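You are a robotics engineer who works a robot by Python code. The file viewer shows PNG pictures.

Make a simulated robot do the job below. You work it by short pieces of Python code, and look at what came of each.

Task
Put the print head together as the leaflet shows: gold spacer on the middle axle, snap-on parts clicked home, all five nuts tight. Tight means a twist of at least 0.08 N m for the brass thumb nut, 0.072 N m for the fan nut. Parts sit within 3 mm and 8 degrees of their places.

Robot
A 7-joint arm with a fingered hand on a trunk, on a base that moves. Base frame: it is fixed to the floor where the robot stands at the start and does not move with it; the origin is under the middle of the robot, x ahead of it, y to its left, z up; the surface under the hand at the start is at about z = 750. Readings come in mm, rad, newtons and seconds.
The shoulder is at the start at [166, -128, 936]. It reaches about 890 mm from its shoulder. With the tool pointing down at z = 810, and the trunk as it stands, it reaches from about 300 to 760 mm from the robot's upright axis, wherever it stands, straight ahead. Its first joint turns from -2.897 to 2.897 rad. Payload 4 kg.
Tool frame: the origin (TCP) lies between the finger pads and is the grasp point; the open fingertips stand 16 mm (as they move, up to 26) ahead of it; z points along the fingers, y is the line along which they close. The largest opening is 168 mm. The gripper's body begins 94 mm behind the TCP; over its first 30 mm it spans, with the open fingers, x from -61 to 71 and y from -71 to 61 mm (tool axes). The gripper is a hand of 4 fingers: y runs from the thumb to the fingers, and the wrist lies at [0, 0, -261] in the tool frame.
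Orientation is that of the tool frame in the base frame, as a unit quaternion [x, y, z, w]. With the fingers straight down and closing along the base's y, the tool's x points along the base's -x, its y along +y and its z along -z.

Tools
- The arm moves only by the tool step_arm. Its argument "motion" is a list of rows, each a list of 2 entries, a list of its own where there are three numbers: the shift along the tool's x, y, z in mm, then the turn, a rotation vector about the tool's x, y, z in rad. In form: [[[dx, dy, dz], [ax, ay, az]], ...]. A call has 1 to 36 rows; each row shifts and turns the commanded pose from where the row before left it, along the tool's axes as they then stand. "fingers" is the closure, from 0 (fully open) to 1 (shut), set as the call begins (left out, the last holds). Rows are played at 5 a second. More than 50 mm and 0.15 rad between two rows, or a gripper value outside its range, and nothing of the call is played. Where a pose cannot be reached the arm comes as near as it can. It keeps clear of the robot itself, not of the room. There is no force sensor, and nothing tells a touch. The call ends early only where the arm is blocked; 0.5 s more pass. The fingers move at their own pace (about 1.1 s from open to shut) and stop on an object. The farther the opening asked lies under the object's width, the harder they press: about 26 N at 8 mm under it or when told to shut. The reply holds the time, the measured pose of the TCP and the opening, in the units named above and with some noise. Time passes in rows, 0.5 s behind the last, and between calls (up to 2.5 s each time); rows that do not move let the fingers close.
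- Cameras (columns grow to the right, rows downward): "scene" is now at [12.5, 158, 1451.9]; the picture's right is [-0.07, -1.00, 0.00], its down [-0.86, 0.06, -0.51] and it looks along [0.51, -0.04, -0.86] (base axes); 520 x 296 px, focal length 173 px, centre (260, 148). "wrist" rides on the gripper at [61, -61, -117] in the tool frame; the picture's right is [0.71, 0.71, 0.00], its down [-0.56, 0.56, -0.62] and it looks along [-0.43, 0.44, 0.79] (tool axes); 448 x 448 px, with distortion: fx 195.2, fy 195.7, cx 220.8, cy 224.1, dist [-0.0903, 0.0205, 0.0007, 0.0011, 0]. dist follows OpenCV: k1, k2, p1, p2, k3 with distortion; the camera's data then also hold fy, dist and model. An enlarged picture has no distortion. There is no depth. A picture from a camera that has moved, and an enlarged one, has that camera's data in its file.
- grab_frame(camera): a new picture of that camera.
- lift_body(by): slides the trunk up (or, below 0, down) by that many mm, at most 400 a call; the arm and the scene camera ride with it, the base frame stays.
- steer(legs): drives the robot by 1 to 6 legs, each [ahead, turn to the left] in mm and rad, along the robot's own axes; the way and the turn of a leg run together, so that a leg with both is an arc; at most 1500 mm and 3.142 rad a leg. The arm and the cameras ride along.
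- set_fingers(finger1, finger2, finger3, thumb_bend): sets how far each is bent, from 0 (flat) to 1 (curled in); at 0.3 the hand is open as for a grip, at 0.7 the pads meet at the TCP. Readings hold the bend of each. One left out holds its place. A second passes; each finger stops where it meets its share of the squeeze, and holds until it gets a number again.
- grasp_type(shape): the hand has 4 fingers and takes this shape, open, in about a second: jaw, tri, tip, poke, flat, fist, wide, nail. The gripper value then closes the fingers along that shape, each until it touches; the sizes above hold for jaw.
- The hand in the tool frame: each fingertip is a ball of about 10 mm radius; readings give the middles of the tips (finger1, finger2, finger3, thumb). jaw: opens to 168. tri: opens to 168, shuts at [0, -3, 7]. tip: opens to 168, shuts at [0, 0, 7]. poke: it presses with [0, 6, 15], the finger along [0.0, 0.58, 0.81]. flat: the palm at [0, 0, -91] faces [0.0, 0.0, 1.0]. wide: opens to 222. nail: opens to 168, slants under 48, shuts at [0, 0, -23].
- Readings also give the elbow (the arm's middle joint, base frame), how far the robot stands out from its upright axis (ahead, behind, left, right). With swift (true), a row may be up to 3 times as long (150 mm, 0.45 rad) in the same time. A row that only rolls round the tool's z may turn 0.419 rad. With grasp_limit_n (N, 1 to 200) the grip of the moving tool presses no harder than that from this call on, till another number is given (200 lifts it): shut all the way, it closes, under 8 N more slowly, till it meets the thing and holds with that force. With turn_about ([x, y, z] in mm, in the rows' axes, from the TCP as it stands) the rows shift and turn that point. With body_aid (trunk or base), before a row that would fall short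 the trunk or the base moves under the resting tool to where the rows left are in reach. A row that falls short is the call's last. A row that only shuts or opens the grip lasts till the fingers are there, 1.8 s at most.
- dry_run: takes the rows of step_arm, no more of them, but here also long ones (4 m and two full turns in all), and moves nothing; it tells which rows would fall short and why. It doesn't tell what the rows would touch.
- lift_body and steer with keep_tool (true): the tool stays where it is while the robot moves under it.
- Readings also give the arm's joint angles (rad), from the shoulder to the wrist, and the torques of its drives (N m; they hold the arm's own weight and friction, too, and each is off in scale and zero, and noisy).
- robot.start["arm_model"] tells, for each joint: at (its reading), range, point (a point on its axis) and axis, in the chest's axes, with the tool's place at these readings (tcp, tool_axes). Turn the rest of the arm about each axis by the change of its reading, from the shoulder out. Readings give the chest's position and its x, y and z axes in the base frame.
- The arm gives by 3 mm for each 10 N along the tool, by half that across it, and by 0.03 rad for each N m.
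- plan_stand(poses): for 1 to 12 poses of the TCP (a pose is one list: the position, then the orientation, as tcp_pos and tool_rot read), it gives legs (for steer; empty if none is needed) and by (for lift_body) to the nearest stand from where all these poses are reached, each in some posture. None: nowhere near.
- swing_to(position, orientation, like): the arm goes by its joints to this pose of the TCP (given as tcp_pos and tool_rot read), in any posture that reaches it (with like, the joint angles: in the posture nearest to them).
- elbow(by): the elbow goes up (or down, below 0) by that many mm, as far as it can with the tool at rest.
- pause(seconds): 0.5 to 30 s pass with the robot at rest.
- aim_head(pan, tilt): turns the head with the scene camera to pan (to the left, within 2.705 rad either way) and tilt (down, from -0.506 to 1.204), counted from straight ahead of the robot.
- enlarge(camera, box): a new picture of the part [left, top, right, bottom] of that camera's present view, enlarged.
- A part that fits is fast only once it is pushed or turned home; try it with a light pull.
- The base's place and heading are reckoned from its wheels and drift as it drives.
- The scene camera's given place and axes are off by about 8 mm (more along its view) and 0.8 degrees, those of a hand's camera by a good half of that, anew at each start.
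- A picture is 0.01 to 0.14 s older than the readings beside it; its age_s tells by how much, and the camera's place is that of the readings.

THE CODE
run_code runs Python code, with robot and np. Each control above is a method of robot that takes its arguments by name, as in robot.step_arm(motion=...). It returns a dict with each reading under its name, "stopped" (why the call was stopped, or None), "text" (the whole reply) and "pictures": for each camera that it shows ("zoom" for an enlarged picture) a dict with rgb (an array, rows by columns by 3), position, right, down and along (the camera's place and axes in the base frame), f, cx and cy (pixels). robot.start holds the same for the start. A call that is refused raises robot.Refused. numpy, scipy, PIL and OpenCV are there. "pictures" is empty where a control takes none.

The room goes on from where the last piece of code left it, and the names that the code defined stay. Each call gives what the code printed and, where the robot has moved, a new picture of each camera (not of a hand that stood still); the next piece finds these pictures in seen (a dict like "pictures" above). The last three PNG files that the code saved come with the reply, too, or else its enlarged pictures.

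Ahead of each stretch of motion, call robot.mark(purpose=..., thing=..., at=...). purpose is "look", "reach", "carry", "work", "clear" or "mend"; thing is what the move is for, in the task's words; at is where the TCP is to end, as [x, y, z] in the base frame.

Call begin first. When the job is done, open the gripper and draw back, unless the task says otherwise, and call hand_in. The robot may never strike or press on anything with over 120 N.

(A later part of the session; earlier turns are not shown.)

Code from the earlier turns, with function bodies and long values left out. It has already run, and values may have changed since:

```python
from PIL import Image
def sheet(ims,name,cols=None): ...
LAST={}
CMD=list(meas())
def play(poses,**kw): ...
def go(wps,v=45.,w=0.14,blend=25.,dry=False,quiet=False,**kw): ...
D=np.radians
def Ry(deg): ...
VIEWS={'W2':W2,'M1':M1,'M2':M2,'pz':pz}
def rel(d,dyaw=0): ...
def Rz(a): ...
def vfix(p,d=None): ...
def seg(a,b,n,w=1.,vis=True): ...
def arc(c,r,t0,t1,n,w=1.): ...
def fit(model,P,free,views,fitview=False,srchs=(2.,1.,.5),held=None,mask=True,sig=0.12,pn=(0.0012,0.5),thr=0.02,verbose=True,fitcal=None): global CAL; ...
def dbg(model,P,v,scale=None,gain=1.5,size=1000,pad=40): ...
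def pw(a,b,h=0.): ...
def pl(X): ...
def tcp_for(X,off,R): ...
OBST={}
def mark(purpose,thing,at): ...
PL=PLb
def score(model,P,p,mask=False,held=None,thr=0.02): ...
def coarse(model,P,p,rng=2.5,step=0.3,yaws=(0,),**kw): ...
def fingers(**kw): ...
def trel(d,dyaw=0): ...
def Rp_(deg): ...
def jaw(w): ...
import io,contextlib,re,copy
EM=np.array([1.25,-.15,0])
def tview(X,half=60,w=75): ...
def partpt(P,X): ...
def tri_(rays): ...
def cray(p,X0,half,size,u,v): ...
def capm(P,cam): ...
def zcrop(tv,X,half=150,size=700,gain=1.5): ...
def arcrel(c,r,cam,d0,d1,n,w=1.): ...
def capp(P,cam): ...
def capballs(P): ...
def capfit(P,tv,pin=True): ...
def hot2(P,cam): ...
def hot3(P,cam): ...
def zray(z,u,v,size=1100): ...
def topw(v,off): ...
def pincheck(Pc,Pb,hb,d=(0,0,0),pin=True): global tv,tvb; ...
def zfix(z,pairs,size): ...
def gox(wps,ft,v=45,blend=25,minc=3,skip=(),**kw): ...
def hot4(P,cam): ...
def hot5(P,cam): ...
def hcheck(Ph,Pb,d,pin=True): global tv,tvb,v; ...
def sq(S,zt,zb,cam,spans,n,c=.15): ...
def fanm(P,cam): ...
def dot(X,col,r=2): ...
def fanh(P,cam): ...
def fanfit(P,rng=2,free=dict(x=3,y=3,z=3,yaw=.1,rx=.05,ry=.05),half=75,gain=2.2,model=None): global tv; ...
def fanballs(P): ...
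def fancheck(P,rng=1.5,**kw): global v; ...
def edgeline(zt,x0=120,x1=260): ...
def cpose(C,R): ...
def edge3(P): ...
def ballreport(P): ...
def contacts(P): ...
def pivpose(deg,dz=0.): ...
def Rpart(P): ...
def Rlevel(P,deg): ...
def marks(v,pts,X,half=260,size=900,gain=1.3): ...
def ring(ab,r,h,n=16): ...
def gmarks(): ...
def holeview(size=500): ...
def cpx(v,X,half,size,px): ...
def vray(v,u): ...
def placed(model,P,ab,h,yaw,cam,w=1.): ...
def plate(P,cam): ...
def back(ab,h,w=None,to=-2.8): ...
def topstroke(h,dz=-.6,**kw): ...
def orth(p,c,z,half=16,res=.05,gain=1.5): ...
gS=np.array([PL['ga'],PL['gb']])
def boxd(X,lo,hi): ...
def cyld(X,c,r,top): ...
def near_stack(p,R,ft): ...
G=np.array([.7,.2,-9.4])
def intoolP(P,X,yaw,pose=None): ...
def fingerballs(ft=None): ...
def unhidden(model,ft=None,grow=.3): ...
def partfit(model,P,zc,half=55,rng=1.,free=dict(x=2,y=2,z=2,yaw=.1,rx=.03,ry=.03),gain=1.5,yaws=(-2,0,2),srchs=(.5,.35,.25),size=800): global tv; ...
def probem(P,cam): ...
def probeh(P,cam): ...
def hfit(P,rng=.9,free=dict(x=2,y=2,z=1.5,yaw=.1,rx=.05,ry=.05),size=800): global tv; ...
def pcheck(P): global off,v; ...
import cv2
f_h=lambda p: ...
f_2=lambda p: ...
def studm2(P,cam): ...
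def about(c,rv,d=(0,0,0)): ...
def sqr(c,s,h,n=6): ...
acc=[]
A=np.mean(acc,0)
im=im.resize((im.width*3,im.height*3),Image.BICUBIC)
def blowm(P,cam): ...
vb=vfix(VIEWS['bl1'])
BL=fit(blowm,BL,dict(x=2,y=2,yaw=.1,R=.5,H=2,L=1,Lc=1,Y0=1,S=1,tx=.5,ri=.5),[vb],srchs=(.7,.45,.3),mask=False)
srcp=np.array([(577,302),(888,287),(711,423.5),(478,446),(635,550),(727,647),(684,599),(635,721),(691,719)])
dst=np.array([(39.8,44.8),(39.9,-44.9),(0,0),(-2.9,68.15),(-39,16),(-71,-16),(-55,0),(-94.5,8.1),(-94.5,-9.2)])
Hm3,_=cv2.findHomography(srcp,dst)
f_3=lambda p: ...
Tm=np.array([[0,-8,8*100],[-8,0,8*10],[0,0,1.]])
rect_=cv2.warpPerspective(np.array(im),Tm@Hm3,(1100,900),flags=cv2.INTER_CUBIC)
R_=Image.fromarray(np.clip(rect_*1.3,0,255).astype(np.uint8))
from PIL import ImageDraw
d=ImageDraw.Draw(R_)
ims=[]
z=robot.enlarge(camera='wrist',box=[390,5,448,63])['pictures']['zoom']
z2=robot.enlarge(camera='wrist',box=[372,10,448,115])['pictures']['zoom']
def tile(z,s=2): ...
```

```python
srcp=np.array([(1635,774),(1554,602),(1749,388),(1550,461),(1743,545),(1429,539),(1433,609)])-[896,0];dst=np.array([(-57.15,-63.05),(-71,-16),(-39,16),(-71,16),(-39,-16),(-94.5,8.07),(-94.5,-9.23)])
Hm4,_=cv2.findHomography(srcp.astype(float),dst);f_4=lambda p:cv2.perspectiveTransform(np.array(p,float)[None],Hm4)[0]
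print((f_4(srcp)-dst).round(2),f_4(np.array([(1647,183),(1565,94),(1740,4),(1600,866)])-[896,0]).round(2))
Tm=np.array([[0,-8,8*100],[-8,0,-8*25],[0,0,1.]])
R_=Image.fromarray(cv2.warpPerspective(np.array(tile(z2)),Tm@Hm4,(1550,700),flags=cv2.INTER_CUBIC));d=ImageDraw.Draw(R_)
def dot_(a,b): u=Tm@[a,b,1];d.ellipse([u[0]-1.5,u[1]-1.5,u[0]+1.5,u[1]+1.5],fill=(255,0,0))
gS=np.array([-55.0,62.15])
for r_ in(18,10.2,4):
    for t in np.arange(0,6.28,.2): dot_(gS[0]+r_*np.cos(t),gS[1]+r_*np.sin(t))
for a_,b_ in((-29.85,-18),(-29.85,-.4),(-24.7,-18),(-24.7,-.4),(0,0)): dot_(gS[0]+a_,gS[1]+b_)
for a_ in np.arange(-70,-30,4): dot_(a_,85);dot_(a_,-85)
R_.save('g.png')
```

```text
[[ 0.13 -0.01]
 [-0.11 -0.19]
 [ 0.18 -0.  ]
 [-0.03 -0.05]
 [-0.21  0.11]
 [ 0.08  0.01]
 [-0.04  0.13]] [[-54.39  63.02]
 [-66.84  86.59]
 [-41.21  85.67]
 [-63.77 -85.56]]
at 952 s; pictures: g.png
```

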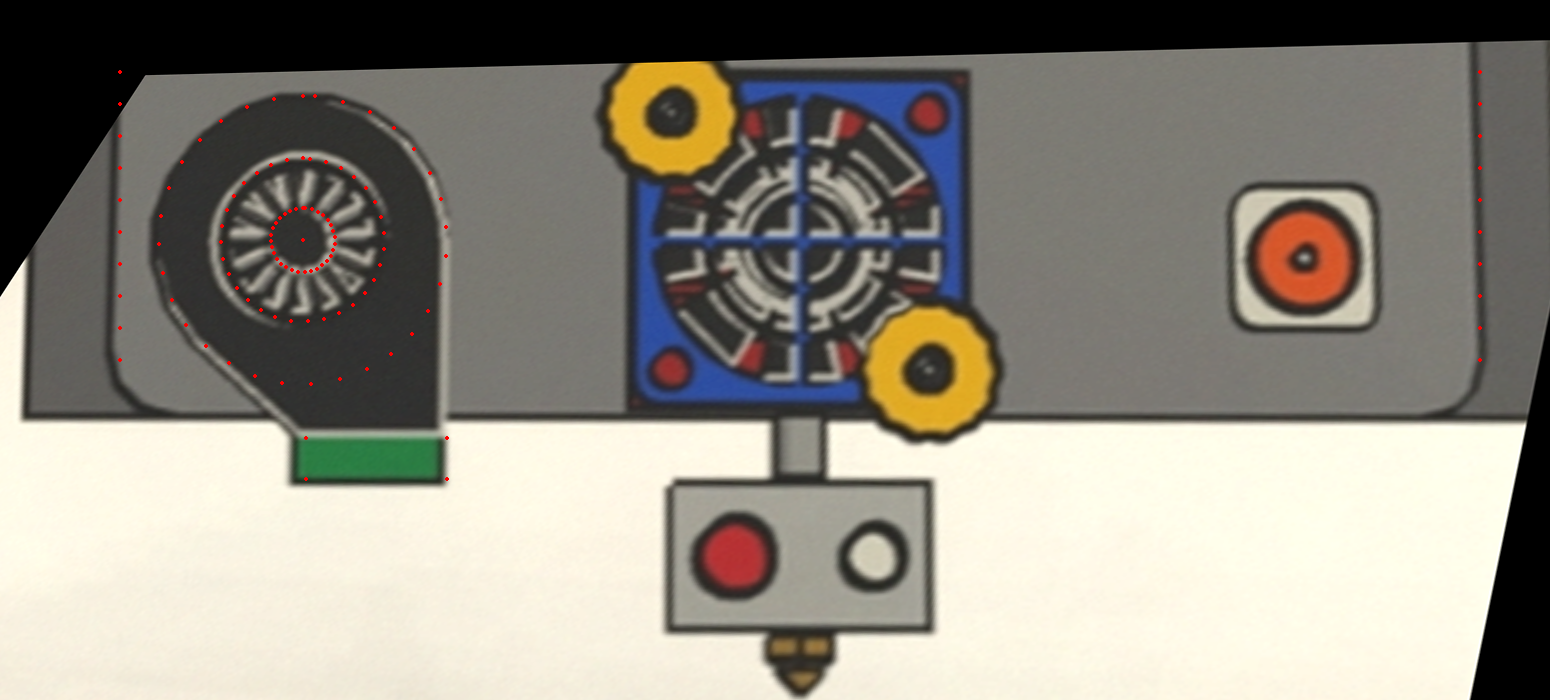

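```python
def ft4(r1,r2,r3,rt): return [[r1,0,7],[0,r2,7],[-r3,0,7],[0,-rt,7]]
for yw in (133.5,135,136.5,138,140):
    R=Rp_(yw);p=tcp_for(pw(*gS,10.3),G,R);print(yw,near_stack(p,R,ft4(25.5,35.5,25.5,25.5)),near_stack(p,R,ft4(30.5,41,30.5,30.5)))
OBST['blower']=(565.8,258.2,18,765)
Rb=Ry(253.24+46.5-90);Xb=tcp_for([565.8,258.2,749+10.3+24],G,Rb)-[0,1,-1]
wps=[(CMD[0]+[8,35,14],Ry(186)),(np.array([520,110,848.]),Ry(200)),(Xb+[-4,-18,18],Rb),(Xb,Rb)]
mark('reach','blower',Xb)
r=gox(wps,jaw(46),v=45,w=.149,blend=18,fingers=1-46/168,skip=('blower',))
if r:
    Pb=intoolP(BL,[565.8,258.2,749],D(253.24));Pb['H']=14.5;print({k:round(Pb[k],2) for k in('x','y','z','rx','ry','yaw')})
    tv=tview(partpt(Pb,(4,0,8)),70);dbg(blowm,Pb,tv,size=900,pad=50,gain=2).save('a.png')
```

```text
133.5 {'guard': 2.9, 'sink': 2.7, 'sB': -0.1, 'heater': 5.2, 'plate': 0.2} {'guard': 1.9, 'sink': 0.7, 'sB': -0.5, 'cL': 7.9, 'block': 4.1, 'heater': 2.3, 'plate': 0.2}
135 {'guard': 1.8, 'sink': 1.9, 'sB': 1.1, 'block': 7.4, 'heater': 4.6, 'plate': 0.2} {'guard': 1.4, 'sink': -0.4, 'sB': 0.6, 'block': 3.4, 'heater': 1.5, 'plate': 0.2}
136.5 {'guard': 0.8, 'sink': 1.2, 'sB': 2.2, 'block': 7.0, 'heater': 4.1, 'plate': 0.2} {'guard': 0.2, 'sink': -1.4, 'sB': 1.7, 'block': 2.8, 'heater': 0.9, 'plate': 0.2}
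138 {'guard': -0.2, 'sink': 0.5, 'sB': 3.2, 'block': 6.5, 'heater': 3.7, 'plate': 0.2} {'guard': -1.0, 'sink': -2.4, 'sB': 2.8, 'block': 2.2, 'heater': 0.4, 'plate': 0.2}
140 {'guard': -1.7, 'sink': -0.3, 'sB': 4.5, 'block': 6.1, 'heater': 3.3, 'plate': 0.2} {'guard': -2.5, 'sink': -3.7, 'sB': 4.3, 'block': 1.6, 'heater': -0.1, 'plate': 0.2}
clear {'ik': (-0.0, 42), 'arm-leaf': (236.2, 35), 'hand-leaf': (123.9, 34), 'wall': (362.9, 42), 'table': (24.2, 42)} q [ 0.69 -1.7   0.81  1.67 -0.    0.66  1.92]
t 955.2 tcp [565.3 256.5 792.8] err [-1.  -1.2 -0.9] roterr mrad [-2. -7.  3.] yaw -150.1 w 46.3
   q [0.719, -1.735, 0.815, 1.656, 0.005, 0.668, 1.92] tau [0.69, -0.71, -15.41, -3.83, -0.14, -0.23, -0.02] cz 1101.4 tips [-0.3, 32.9, 6.4] [0.1, -31.7, 7.4]
{'x': np.float64(-1.07), 'y': np.float64(-1.46), 'z': np.float64(-43.8), 'rx': np.float64(-0.01), 'ry': np.float64(0.0), 'yaw': np.float64(0.76)}
at 955 s; pictures: scene, wrist, a.png
```

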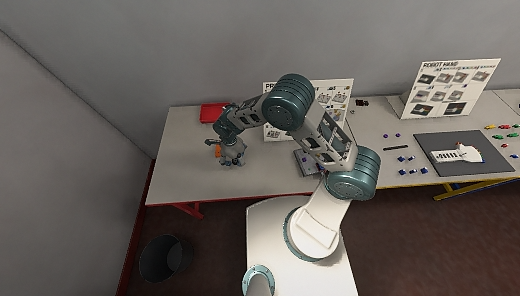

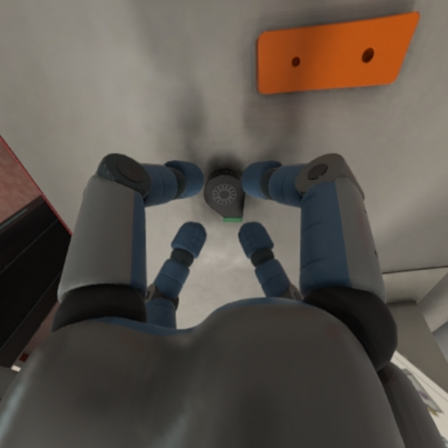

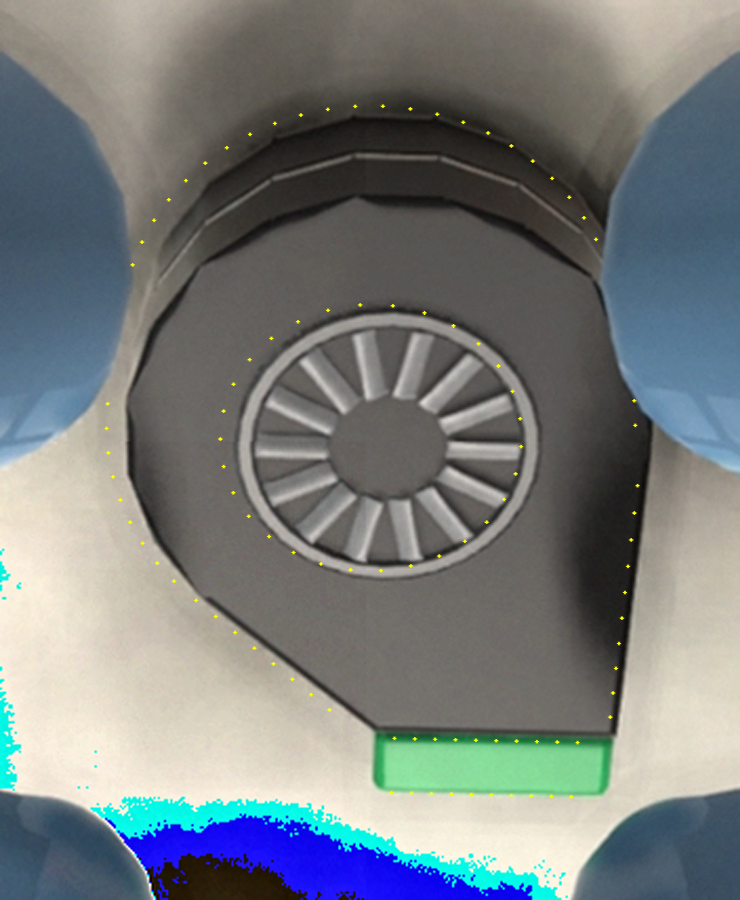

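```python
Q=coarse(unhidden(blowm),dict(Pb,S=18,Y0=0.1),tv,rng=2.1,step=.3,yaws=(-2,-1,0,1))
Pb1=fit(unhidden(blowm),Q,dict(x=2,y=2,z=.7,yaw=.1,R=.2,H=2,L=.5,Lc=.5,Y0=.5,S=.3,tx=.3,ri=.15),[tv],srchs=(.8,.5,.3),mask=False)
dbg(unhidden(blowm),Pb1,tv,size=1000,pad=50,gain=1.9).save('a.png')
```

```text
view 0 edges 95/95 inl 95 mad 0.015
   x=-1.30(0.21) y=-0.01(0.22) z=-44.11(0.59) yaw=43.41(0.28) R=17.83(0.09) H=14.27(0.21) L=29.39(0.13) Lc=24.52(0.12) Y0=0.73(0.16) S=17.92(0.10) tx=12.67(0.08) ri=10.10(0.04)
at 955 s; pictures: a.png
```

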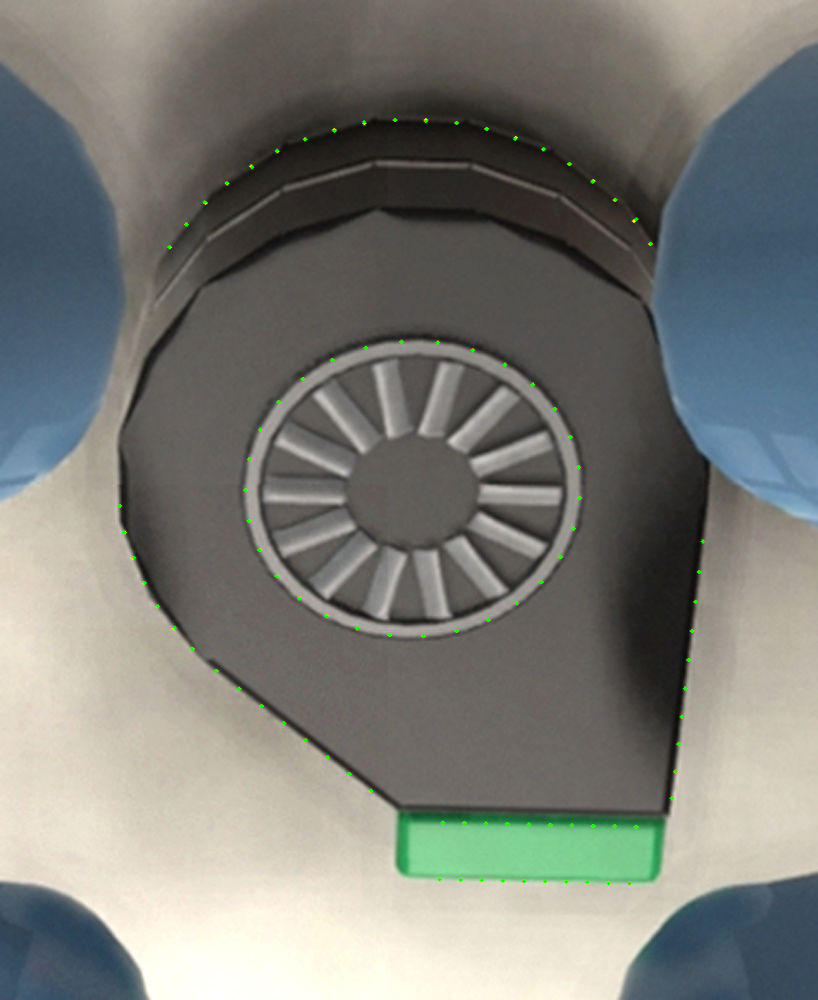

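```python
t=trel([Pb1['x']-0.1,Pb1['y']-.7,Pb1['z']+19.3],-1.3);print(t[0]);mark('reach','blower',t[0])
fingers(finger2=.53)
go([(t[0]+[0,0,17],t[1]),t],v=8,blend=4,grasp_limit_n=9)
Pb2,im=partfit(blowm,dict(Pb1,x=.1,y=.7,z=-19.3,yaw=D(44.7)),8,half=80,rng=1.8,gain=1.9,free=dict(x=2,y=2,z=1.5,yaw=.1));im.save('a.png');print(LAST['fingertips'])
```

```text
[567.174 259.031 768.89 ]
t 956.0 bend [0.59, 0.53, 0.59, 0.59] tips [[33.4, 0.4, 5.6], [-0.3, 44.7, 7.3], [-33.0, 0.3, 6.6], [0.1, -31.7, 7.4]] w 31.0 shape fingers
t 957.3 tcp [565.5 259.6 767.9] err [-1.7  0.6 -1. ] roterr mrad [ 1. -6.  3.] yaw -151.4 w 31.0
   q [0.703, -1.719, 0.88, 1.642, 0.005, 0.614, 1.943] tau [-0.01, -0.35, -15.85, -4.03, -0.09, -0.17, -0.08] cz 1101.5 tips [-0.3, 44.7, 7.3] [0.1, -31.7, 7.4]
  view 0 edges 100/100 inl 96 mad 0.023
   x=0.30(0.05) y=0.48(0.06) z=-19.45(0.10) yaw=44.76(0.15)
[[33.4, 0.4, 5.6], [-0.3, 44.7, 7.3], [-33.0, 0.3, 6.6], [0.1, -31.7, 7.4]]
at 957 s; pictures: scene, wrist, a.png
```

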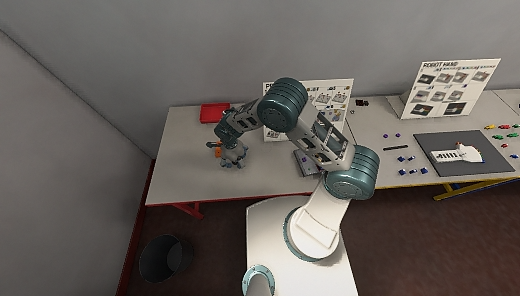

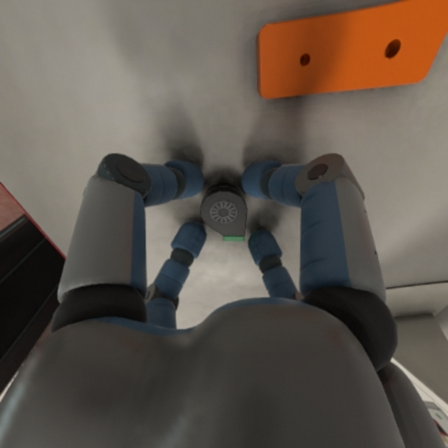

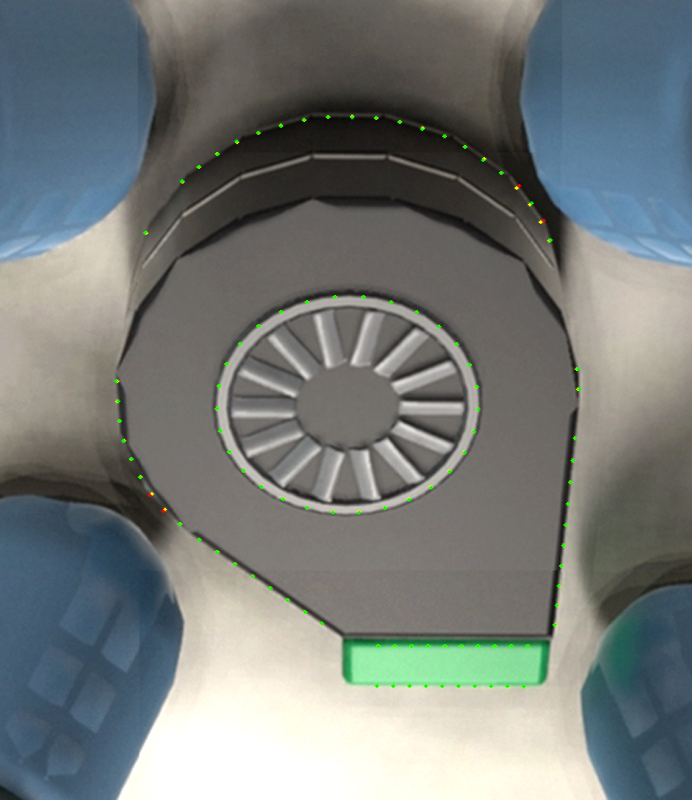

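```python
fingers(finger1=.645,finger2=.585,finger3=.645,thumb_bend=.645)
Pb3,im=partfit(blowm,Pb2,8,half=80,rng=1.5,gain=1.9,free=dict(x=2,y=2,z=1.5,yaw=.1,rx=.03,ry=.03));im.save('a.png')
```

```text
t 958.6 bend [0.62, 0.57, 0.61, 0.64] tips [[26.0, 0.1, 7.5], [-0.7, 37.1, 7.0], [-27.1, 0.2, 8.3], [0.4, -19.2, 6.0]] w 16.9 shape fingers
  view 0 edges 28/76 inl 21 mad 0.089
   x=0.41(0.40) y=1.30(0.29) z=-19.05(0.50) yaw=43.49(0.48) rx=-0.22(1.01) ry=0.01(0.50)
at 959 s; pictures: scene, wrist, a.png
```

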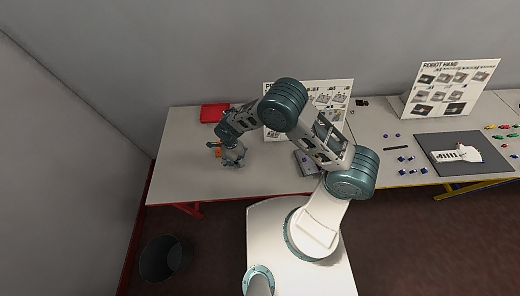

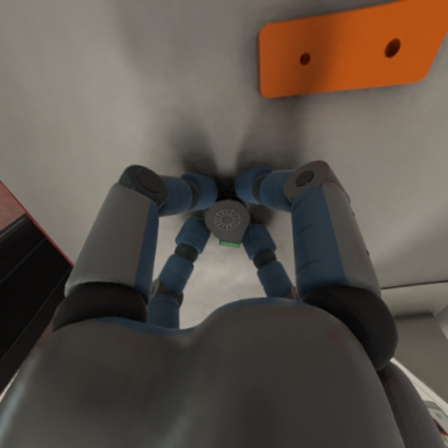

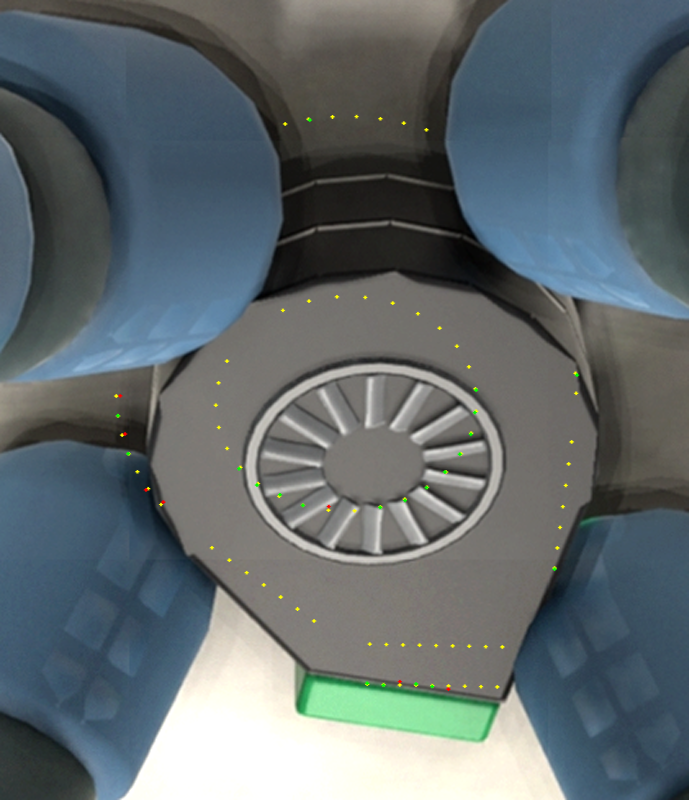

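```python
def dbgpx(model,P,tv_,size,pad,px):
    pass
best=None
m_=unhidden(blowm)
for rx in (-10,-5,0,5,10):
  for ry in (-10,-5,0,5,10):
    for yw in (50,54):
        Q=dict(Pb2,rx=D(rx),ry=D(ry),yaw=D(yw));c=np.array([2.2,6.0,-3.5]);o=c-Rpart(Q)@[0,0,14.3];Q.update(x=o[0],y=o[1],z=o[2])
        Q=coarse(m_,Q,tv,rng=2.,step=.5);s=score(m_,Q,tv)
        if best is None or s>best[0]: best=(s,Q,rx,ry,yw)
print(best[0],best[2:])
Pb3=fit(m_,best[1],dict(x=3,y=3,z=3,yaw=.15,rx=.15,ry=.15),[tv],srchs=(1.,.7,.5,.3),mask=False);dbg(m_,Pb3,tv,size=900,gain=1.9,pad=60).save('a.png')
```

```text
28.521096923295886 (-10, 5, 50)
  view 0 edges 54/72 inl 41 mad 0.092
   x=2.62(0.17) y=4.03(0.16) z=-17.67(0.25) yaw=44.64(0.96) rx=-8.97(0.42) ry=4.88(0.29)
at 959 s; pictures: a.png
```

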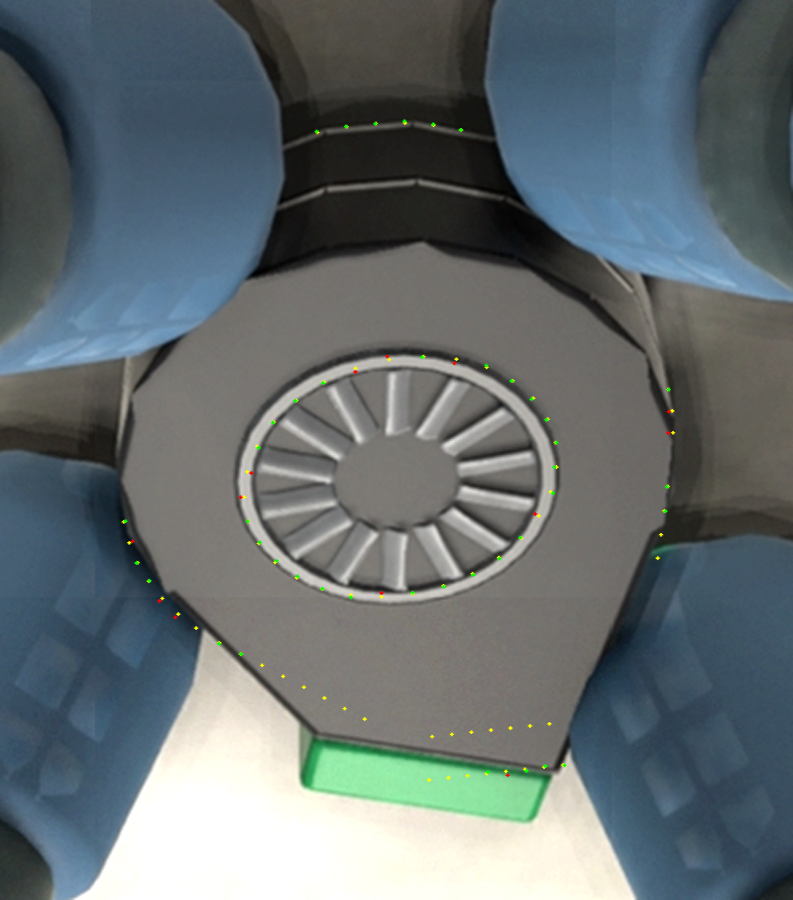

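```python
best=None
for yw in (27,30,33,36):
    Q=dict(Pb3,yaw=D(yw));c=partpt(Pb3,(0,0,14.3));o=c-Rpart(Q)@[0,0,14.3];Q.update(x=o[0],y=o[1],z=o[2])
    Q=fit(m_,Q,dict(x=3,y=3,z=3,yaw=.15,rx=.15,ry=.15),[tv],srchs=(1.,.7,.5,.3),mask=False);s=score(m_,Q,tv)
    if best is None or s>best[0]: best=(s,Q)
Pb3=best[1];dbg(m_,Pb3,tv,size=900,gain=1.9,pad=60).save('a.png')
print([ (a,partpt(Pb3,(18*np.cos(D(a)),18*np.sin(D(a)),0)).round(1)) for a in (90,135,180,225,270,315)],partpt(Pb3,(29.4,18,0)),partpt(Pb3,(29.4,0,0)))
```

```text
view 0 edges 61/73 inl 54 mad 0.082
   x=1.83(0.17) y=5.02(0.17) z=-18.48(0.27) yaw=30.13(0.62) rx=-3.78(0.41) ry=4.92(0.28)
  view 0 edges 60/72 inl 51 mad 0.072
   x=1.95(0.16) y=4.95(0.16) z=-18.57(0.25) yaw=29.50(0.52) rx=-4.31(0.37) ry=4.86(0.26)
  view 0 edges 60/72 inl 51 mad 0.072
   x=1.95(0.16) y=4.94(0.16) z=-18.57(0.25) yaw=29.51(0.52) rx=-4.31(0.37) ry=4.86(0.26)
  view 0 edges 55/75 inl 40 mad 0.099
   x=1.86(0.17) y=3.66(0.16) z=-17.21(0.24) yaw=35.58(0.56) rx=-7.52(0.37) ry=6.40(0.31)
[(90, array([ -7. ,  20.5, -19.9])), (135, array([-15.4,   9.7, -18.4])), (180, array([-13.7,  -3.9, -17. ])), (225, array([ -2.8, -12.3, -16.5])), (270, array([ 10.9, -10.6, -17.2])), (315, array([ 19.3,   0.2, -18.7]))] [ 18.498  34.939 -22.408] [ 27.44   19.375 -21.061]
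at 959 s; pictures: a.png
```

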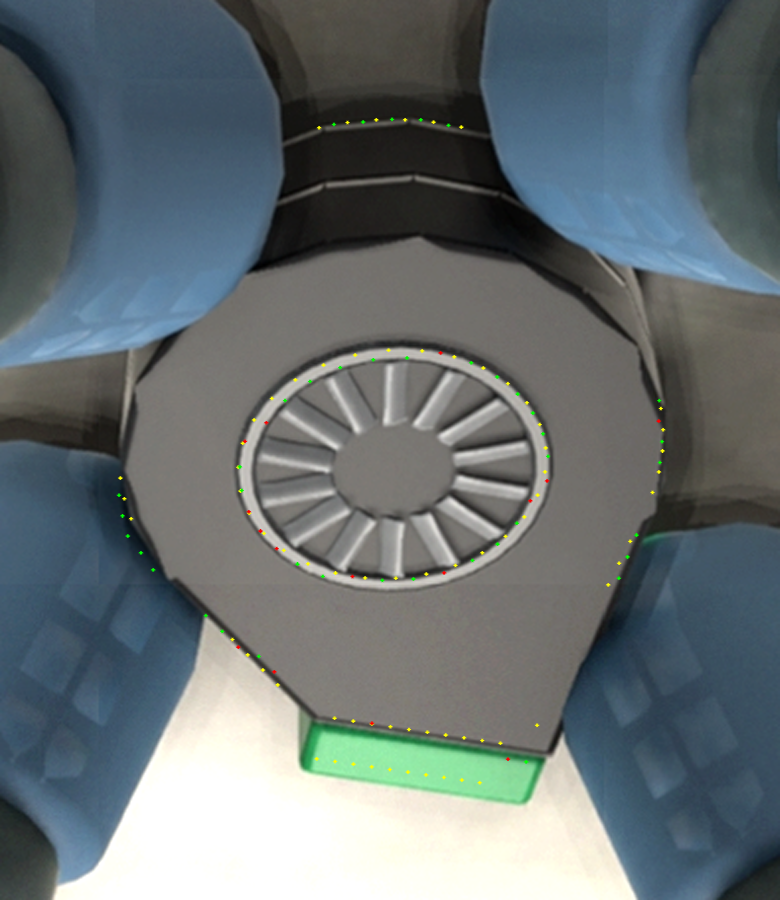

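```python
mark('mend','blower',CMD[0])
fingers(finger1=.585,finger2=.525,finger3=.575,thumb_bend=.60)
best=None;m_=unhidden(blowm);tv=tview(np.array([3,8,-11.]),80)
for yw in (27,31,35,39):
    Q=coarse(m_,dict(Pb2,x=2,y=5,z=-19.4,yaw=D(yw),rx=0,ry=0),tv,rng=3.,step=.5);s=score(m_,Q,tv)
    if best is None or s>best[0]: best=(s,Q)
Pb4=fit(m_,best[1],dict(x=2,y=2,z=1,yaw=.1,rx=.01,ry=.01),[tv],srchs=(.8,.5,.3),mask=False);dbg(m_,Pb4,tv,size=900,gain=1.9,pad=60).save('a.png')
```

```text
t 960.0 bend [0.6, 0.52, 0.58, 0.61] tips [[30.7, 0.6, 7.2], [0.1, 46.1, 6.9], [-33.4, 0.4, 6.7], [-0.5, -29.9, 7.3]] w 28.1 shape fingers
  view 0 edges 96/96 inl 94 mad 0.014
   x=1.62(0.09) y=6.39(0.09) z=-19.63(0.14) yaw=29.77(0.15) rx=-0.16(0.23) ry=-0.06(0.17)
at 960 s; pictures: scene, wrist, a.png
```

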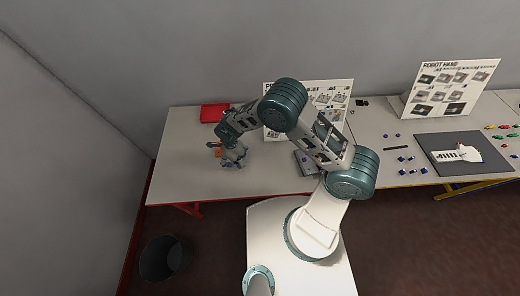

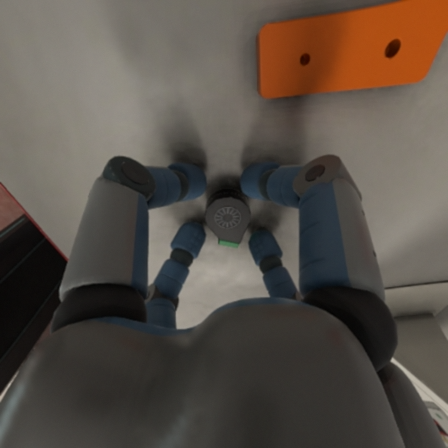

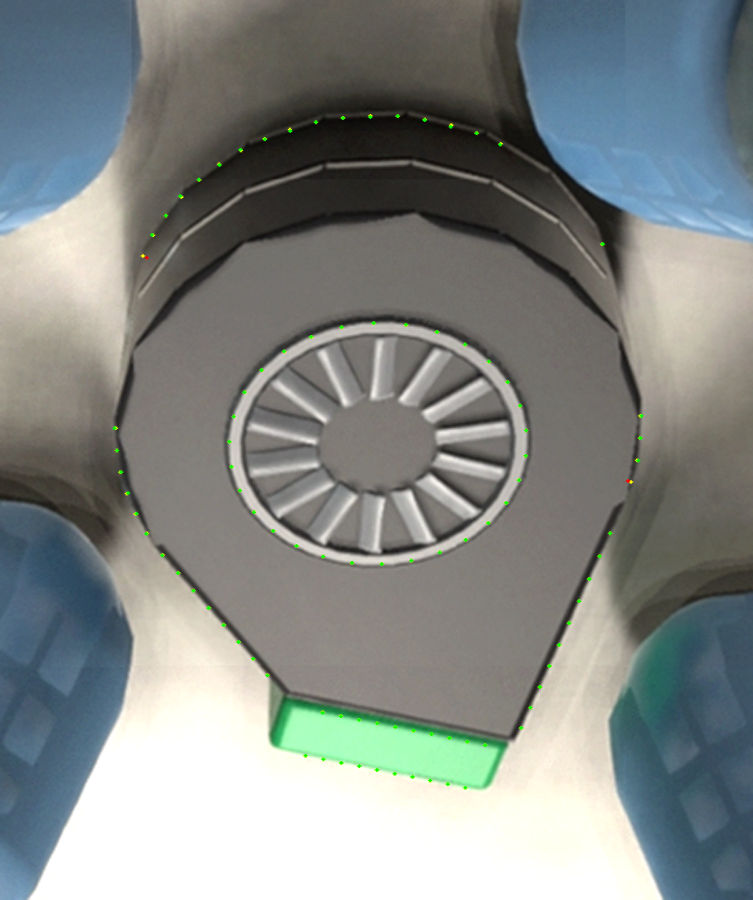

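```python
dy=np.degrees(Pb4['yaw'])-44.7;d_=np.array([Pb4['x'],Pb4['y'],0])-EM-Rz(D(dy))@(np.array([.3,.3,0])-EM)+[0,0,-.2]
t=trel(d_,dy);mark('mend','blower',t[0]);go([t],v=3,w=.08)
Pb5,im=partfit(blowm,dict(Pb4,x=.3,y=.3,z=-19.4,yaw=D(44.7),rx=0,ry=0),8,half=80,rng=1.5,gain=1.9,free=dict(x=2,y=2,z=1.5,yaw=.1));print(LAST['fingertips']);im.save('a.png')
```

```text
t 961.4 tcp [565.9 252.4 768.6] err [-3.  -0.9 -0.1] roterr mrad [-4. -4.  1.] yaw -166.4 w 31.4
   q [0.71, -1.714, 0.874, 1.655, 0.003, 0.611, 2.196] tau [0.01, -0.16, -15.69, -3.85, 0.0, -0.08, -0.08] cz 1101.5 tips [0.1, 46.1, 6.9] [-0.5, -29.9, 7.3]
  view 0 edges 98/98 inl 95 mad 0.036
   x=-0.85(0.05) y=0.61(0.06) z=-19.11(0.10) yaw=45.16(0.15)
[[35.0, -0.9, 7.9], [0.1, 46.1, 6.9], [-36.8, 0.2, 7.2], [-0.5, -29.9, 7.3]]
at 961 s; pictures: scene, wrist, a.png
```

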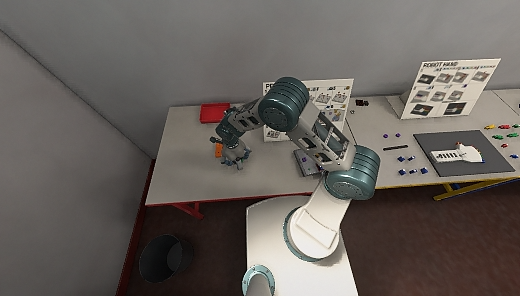

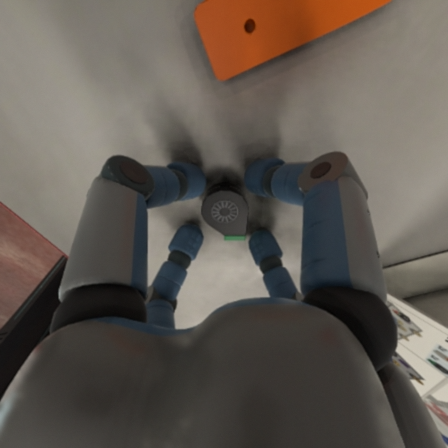

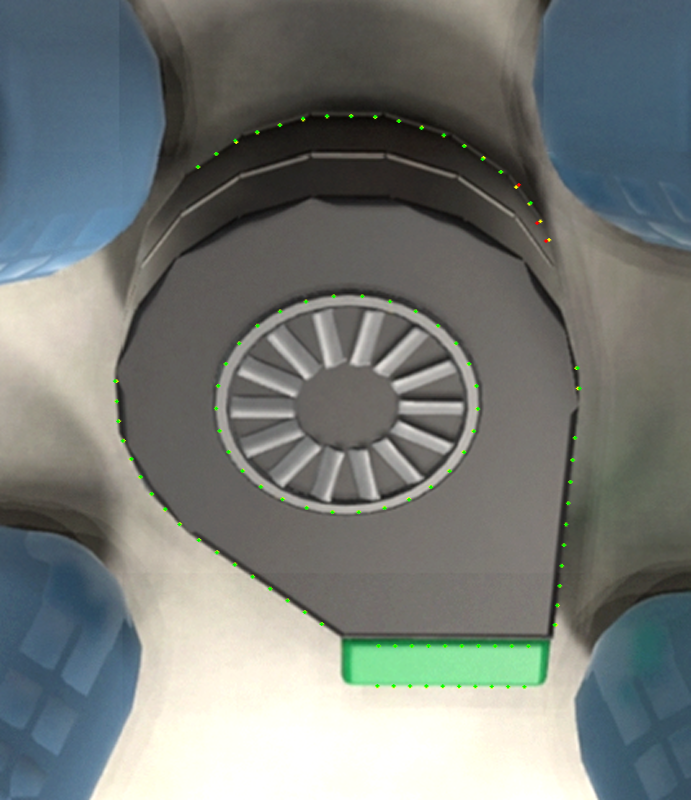

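```python
fingers(finger1=.64,finger3=.64)
Pb6,im=partfit(blowm,Pb5,8,half=80,rng=2.1,gain=1.9,yaws=(-3,0,3),free=dict(x=2,y=2,z=1.5,yaw=.1,rx=.05,ry=.05));im.save('a.png')
```

```text
t 962.6 bend [0.6, 0.52, 0.57, 0.6] tips [[29.1, 0.1, 8.6], [0.1, 46.1, 6.9], [-35.0, 0.1, 8.2], [-0.4, -31.3, 7.0]] w 26.5 shape fingers
  view 0 edges 92/92 inl 92 mad 0.029
   x=-0.15(0.10) y=0.65(0.09) z=-20.32(0.15) yaw=45.05(0.18) rx=-0.14(0.26) ry=0.35(0.20)
at 963 s; pictures: scene, wrist, a.png
```

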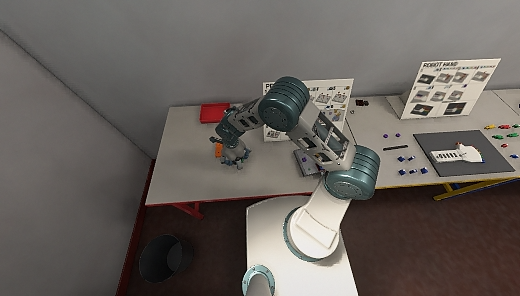

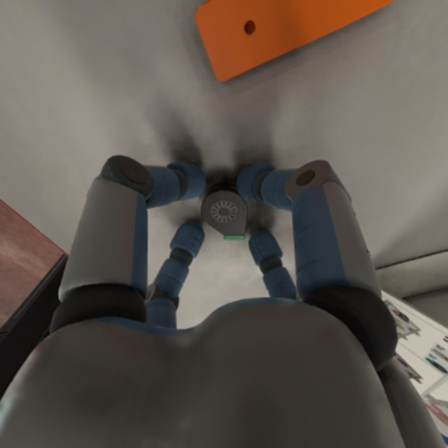

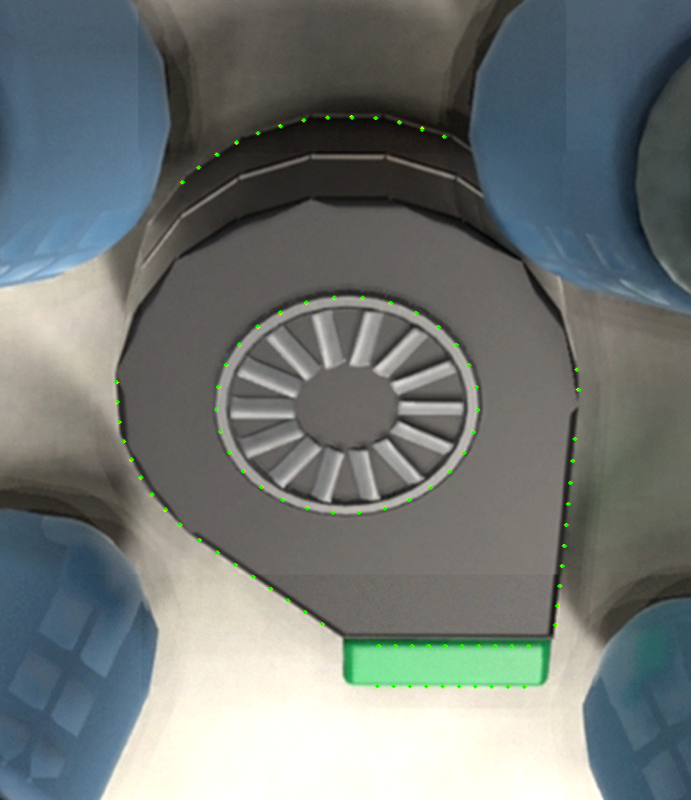

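```python
play([trel([0,0,1.5])]);print(LAST['fingertips'])
fingers(finger1=.635,finger3=.635)
Pb6,im=partfit(blowm,dict(Pb6,z=-20.6),8,half=80,rng=2.1,gain=1.9,yaws=(-3,0,3),free=dict(x=2,y=2,z=1.5,yaw=.1,rx=.05,ry=.05));im.save('a.png')
```

```text
[[28.0, -0.2, 8.8], [0.1, 46.1, 6.9], [-34.6, 0.2, 8.5], [-0.4, -31.3, 7.0]]
t 964.5 bend [0.63, 0.52, 0.6, 0.6] tips [[24.3, -0.1, 7.4], [0.1, 46.1, 6.9], [-29.3, 0.4, 8.7], [-0.4, -31.3, 7.0]] w 24.2 shape fingers
  view 0 edges 83/92 inl 66 mad 0.049
   x=2.13(0.15) y=1.37(0.12) z=-20.41(0.22) yaw=47.87(0.33) rx=1.20(0.33) ry=0.23(0.29)
at 965 s; pictures: scene, wrist, a.png
```

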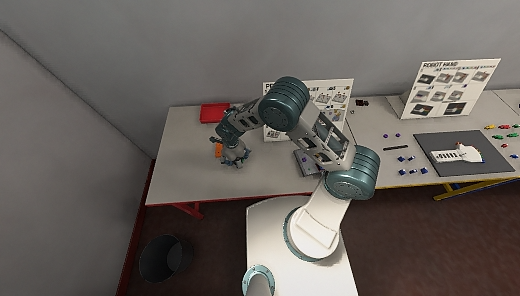

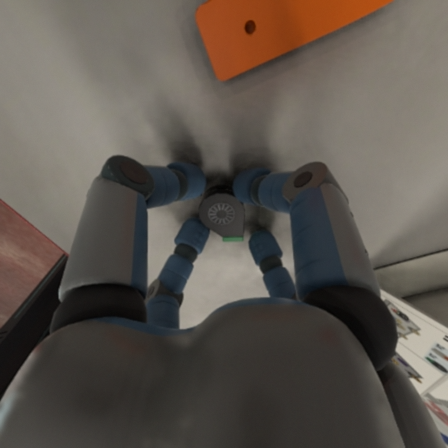

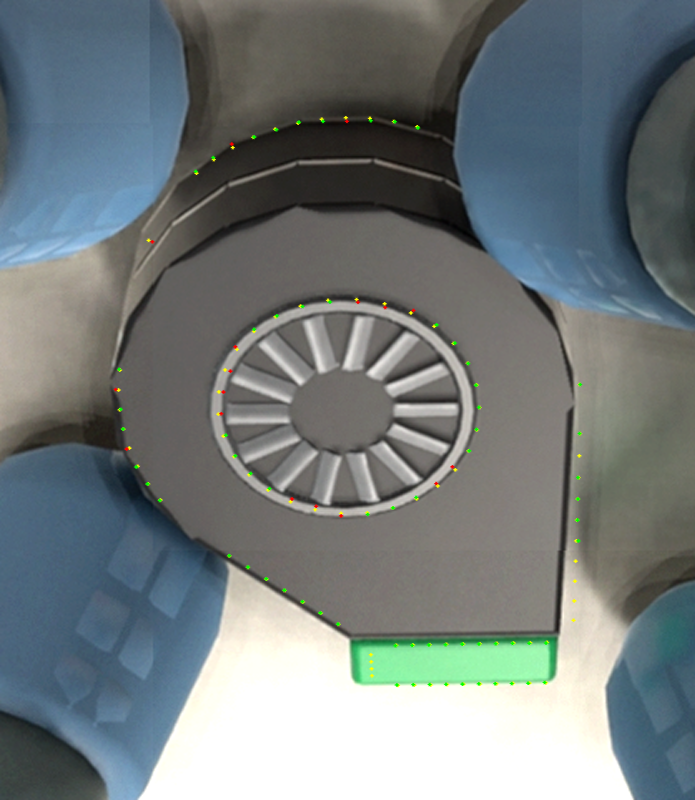

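```python
def bfit(P,rng=1.2,yaws=(-2,-1,0,1,2),**kw):
    return partfit(blowm,P,8,half=80,rng=rng,gain=1.9,yaws=yaws,free=dict(x=2,y=2,z=1.5,yaw=.1,rx=.05,ry=.05),srchs=(.7,.45,.3),**kw)
Pb6,im=bfit(dict(Pb6,x=2.6,y=1.,yaw=D(46),rx=0,ry=0));im.save('a.png')
def sdf_blower(X):
    pts=[(17.9*np.cos(t),17.9*np.sin(t)) for t in np.radians(np.arange(90,316,5))]+[(24.5,.2),(29.5,.2),(29.5,18)]
    pts=np.array(pts);a=pts;b=np.roll(pts,-1,0);t=np.clip(((X[:2]-a)*(b-a)).sum(1)/((b-a)**2).sum(1),0,1);return np.min(np.linalg.norm(a+t[:,None]*(b-a)-X[:2],axis=1))
def sinks(P):
    o=np.array([P['x'],P['y'],P['z']]);out=[]
    for f in LAST['fingertips']:
        X=Rpart(P).T@(np.array([-f[0]+.7,f[1]+.2,-f[2]-2.4])-o);out.append((round(10-sdf_blower(X),1),round(X[2],1)))
    print('sink, height on the blower:',[(float(a),float(b)) for a,b in out])
sinks(Pb6)
```

```text
view 0 edges 89/90 inl 89 mad 0.019
   x=2.81(0.11) y=0.87(0.09) z=-20.39(0.16) yaw=46.80(0.13) rx=-0.12(0.27) ry=0.59(0.19)
sink, height on the blower: [(1.4, 10.4), (-4.8, 11.5), (0.7, 9.4), (-4.2, 10.7)]
at 965 s; pictures: a.png
```

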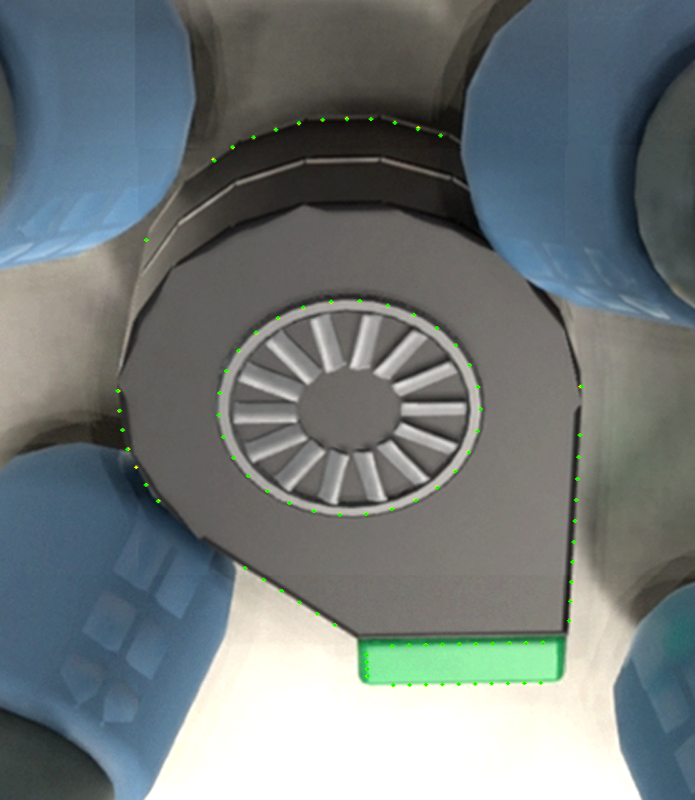

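```python
fingers(finger1=.632,finger2=.56,finger3=.648,thumb_bend=.62)
Pb7,im=bfit(dict(Pb6,x=2.),rng=1.8);im.save('a.png');sinks(Pb7)
```

```text
t 965.5 bend [0.62, 0.56, 0.61, 0.62] tips [[24.9, 0.6, 6.8], [-0.1, 39.3, 5.9], [-26.5, -0.2, 7.8], [-0.2, -26.6, 7.3]] w 21.5 shape fingers
  view 0 edges 77/80 inl 71 mad 0.031
   x=1.98(0.13) y=1.00(0.13) z=-20.74(0.21) yaw=45.52(0.21) rx=-1.03(0.35) ry=0.14(0.22)
sink, height on the blower: [(1.8, 11.8), (0.4, 13.0), (2.5, 10.2), (0.3, 10.7)]
at 966 s; pictures: scene, wrist, a.png
```

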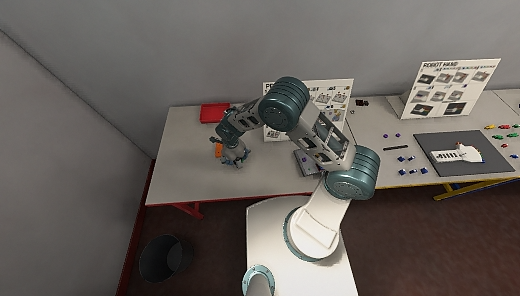

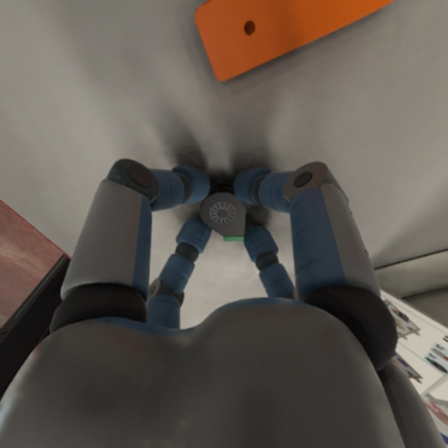

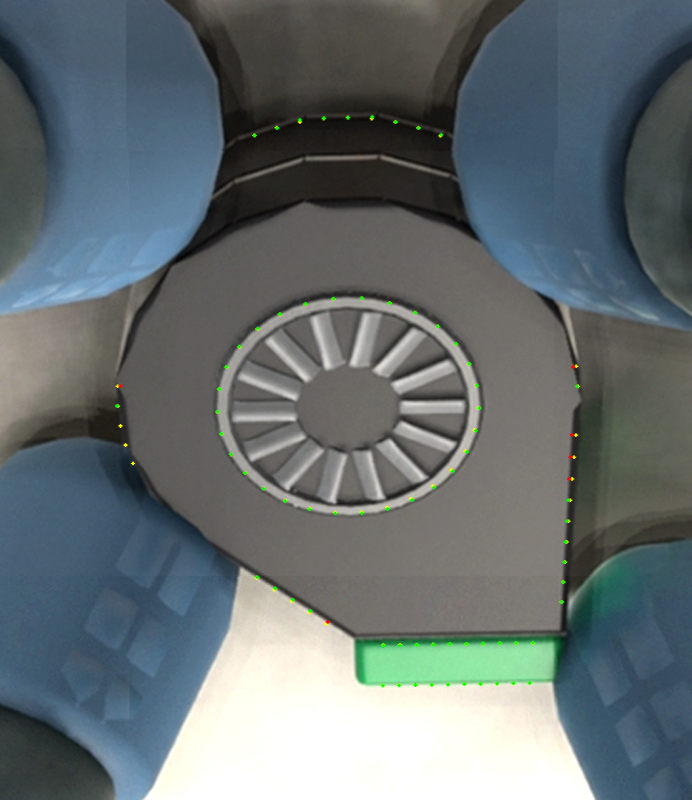

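```python
t=rel([0,0,12]);mark('carry','blower',t[0]);go([t],v=5);print(LAST['fingertips'])
Pb8,im=bfit(Pb7,rng=1.5);im.save('a.png');sinks(Pb8)
```

```text
t 966.9 tcp [566.1 253.4 780.4] err [-2.8  0.1 -1.8] roterr mrad [-4. -4.  3.] yaw -166.3 w 21.5
   q [0.71, -1.716, 0.838, 1.663, 0.003, 0.637, 2.194] tau [0.48, -0.68, -16.01, -3.72, -0.11, -0.06, -0.02] cz 1101.5 tips [-0.1, 39.3, 5.9] [-0.2, -26.6, 7.3]
[[24.9, 0.6, 6.8], [-0.1, 39.3, 5.9], [-26.5, -0.2, 7.8], [-0.2, -26.6, 7.3]]
  view 0 edges 78/79 inl 78 mad 0.021
   x=1.89(0.11) y=1.07(0.11) z=-20.63(0.17) yaw=46.74(0.20) rx=-0.60(0.31) ry=-0.32(0.21)
sink, height on the blower: [(1.9, 11.7), (1.0, 12.5), (2.4, 10.1), (0.4, 10.9)]
at 967 s; pictures: scene, wrist, a.png
```

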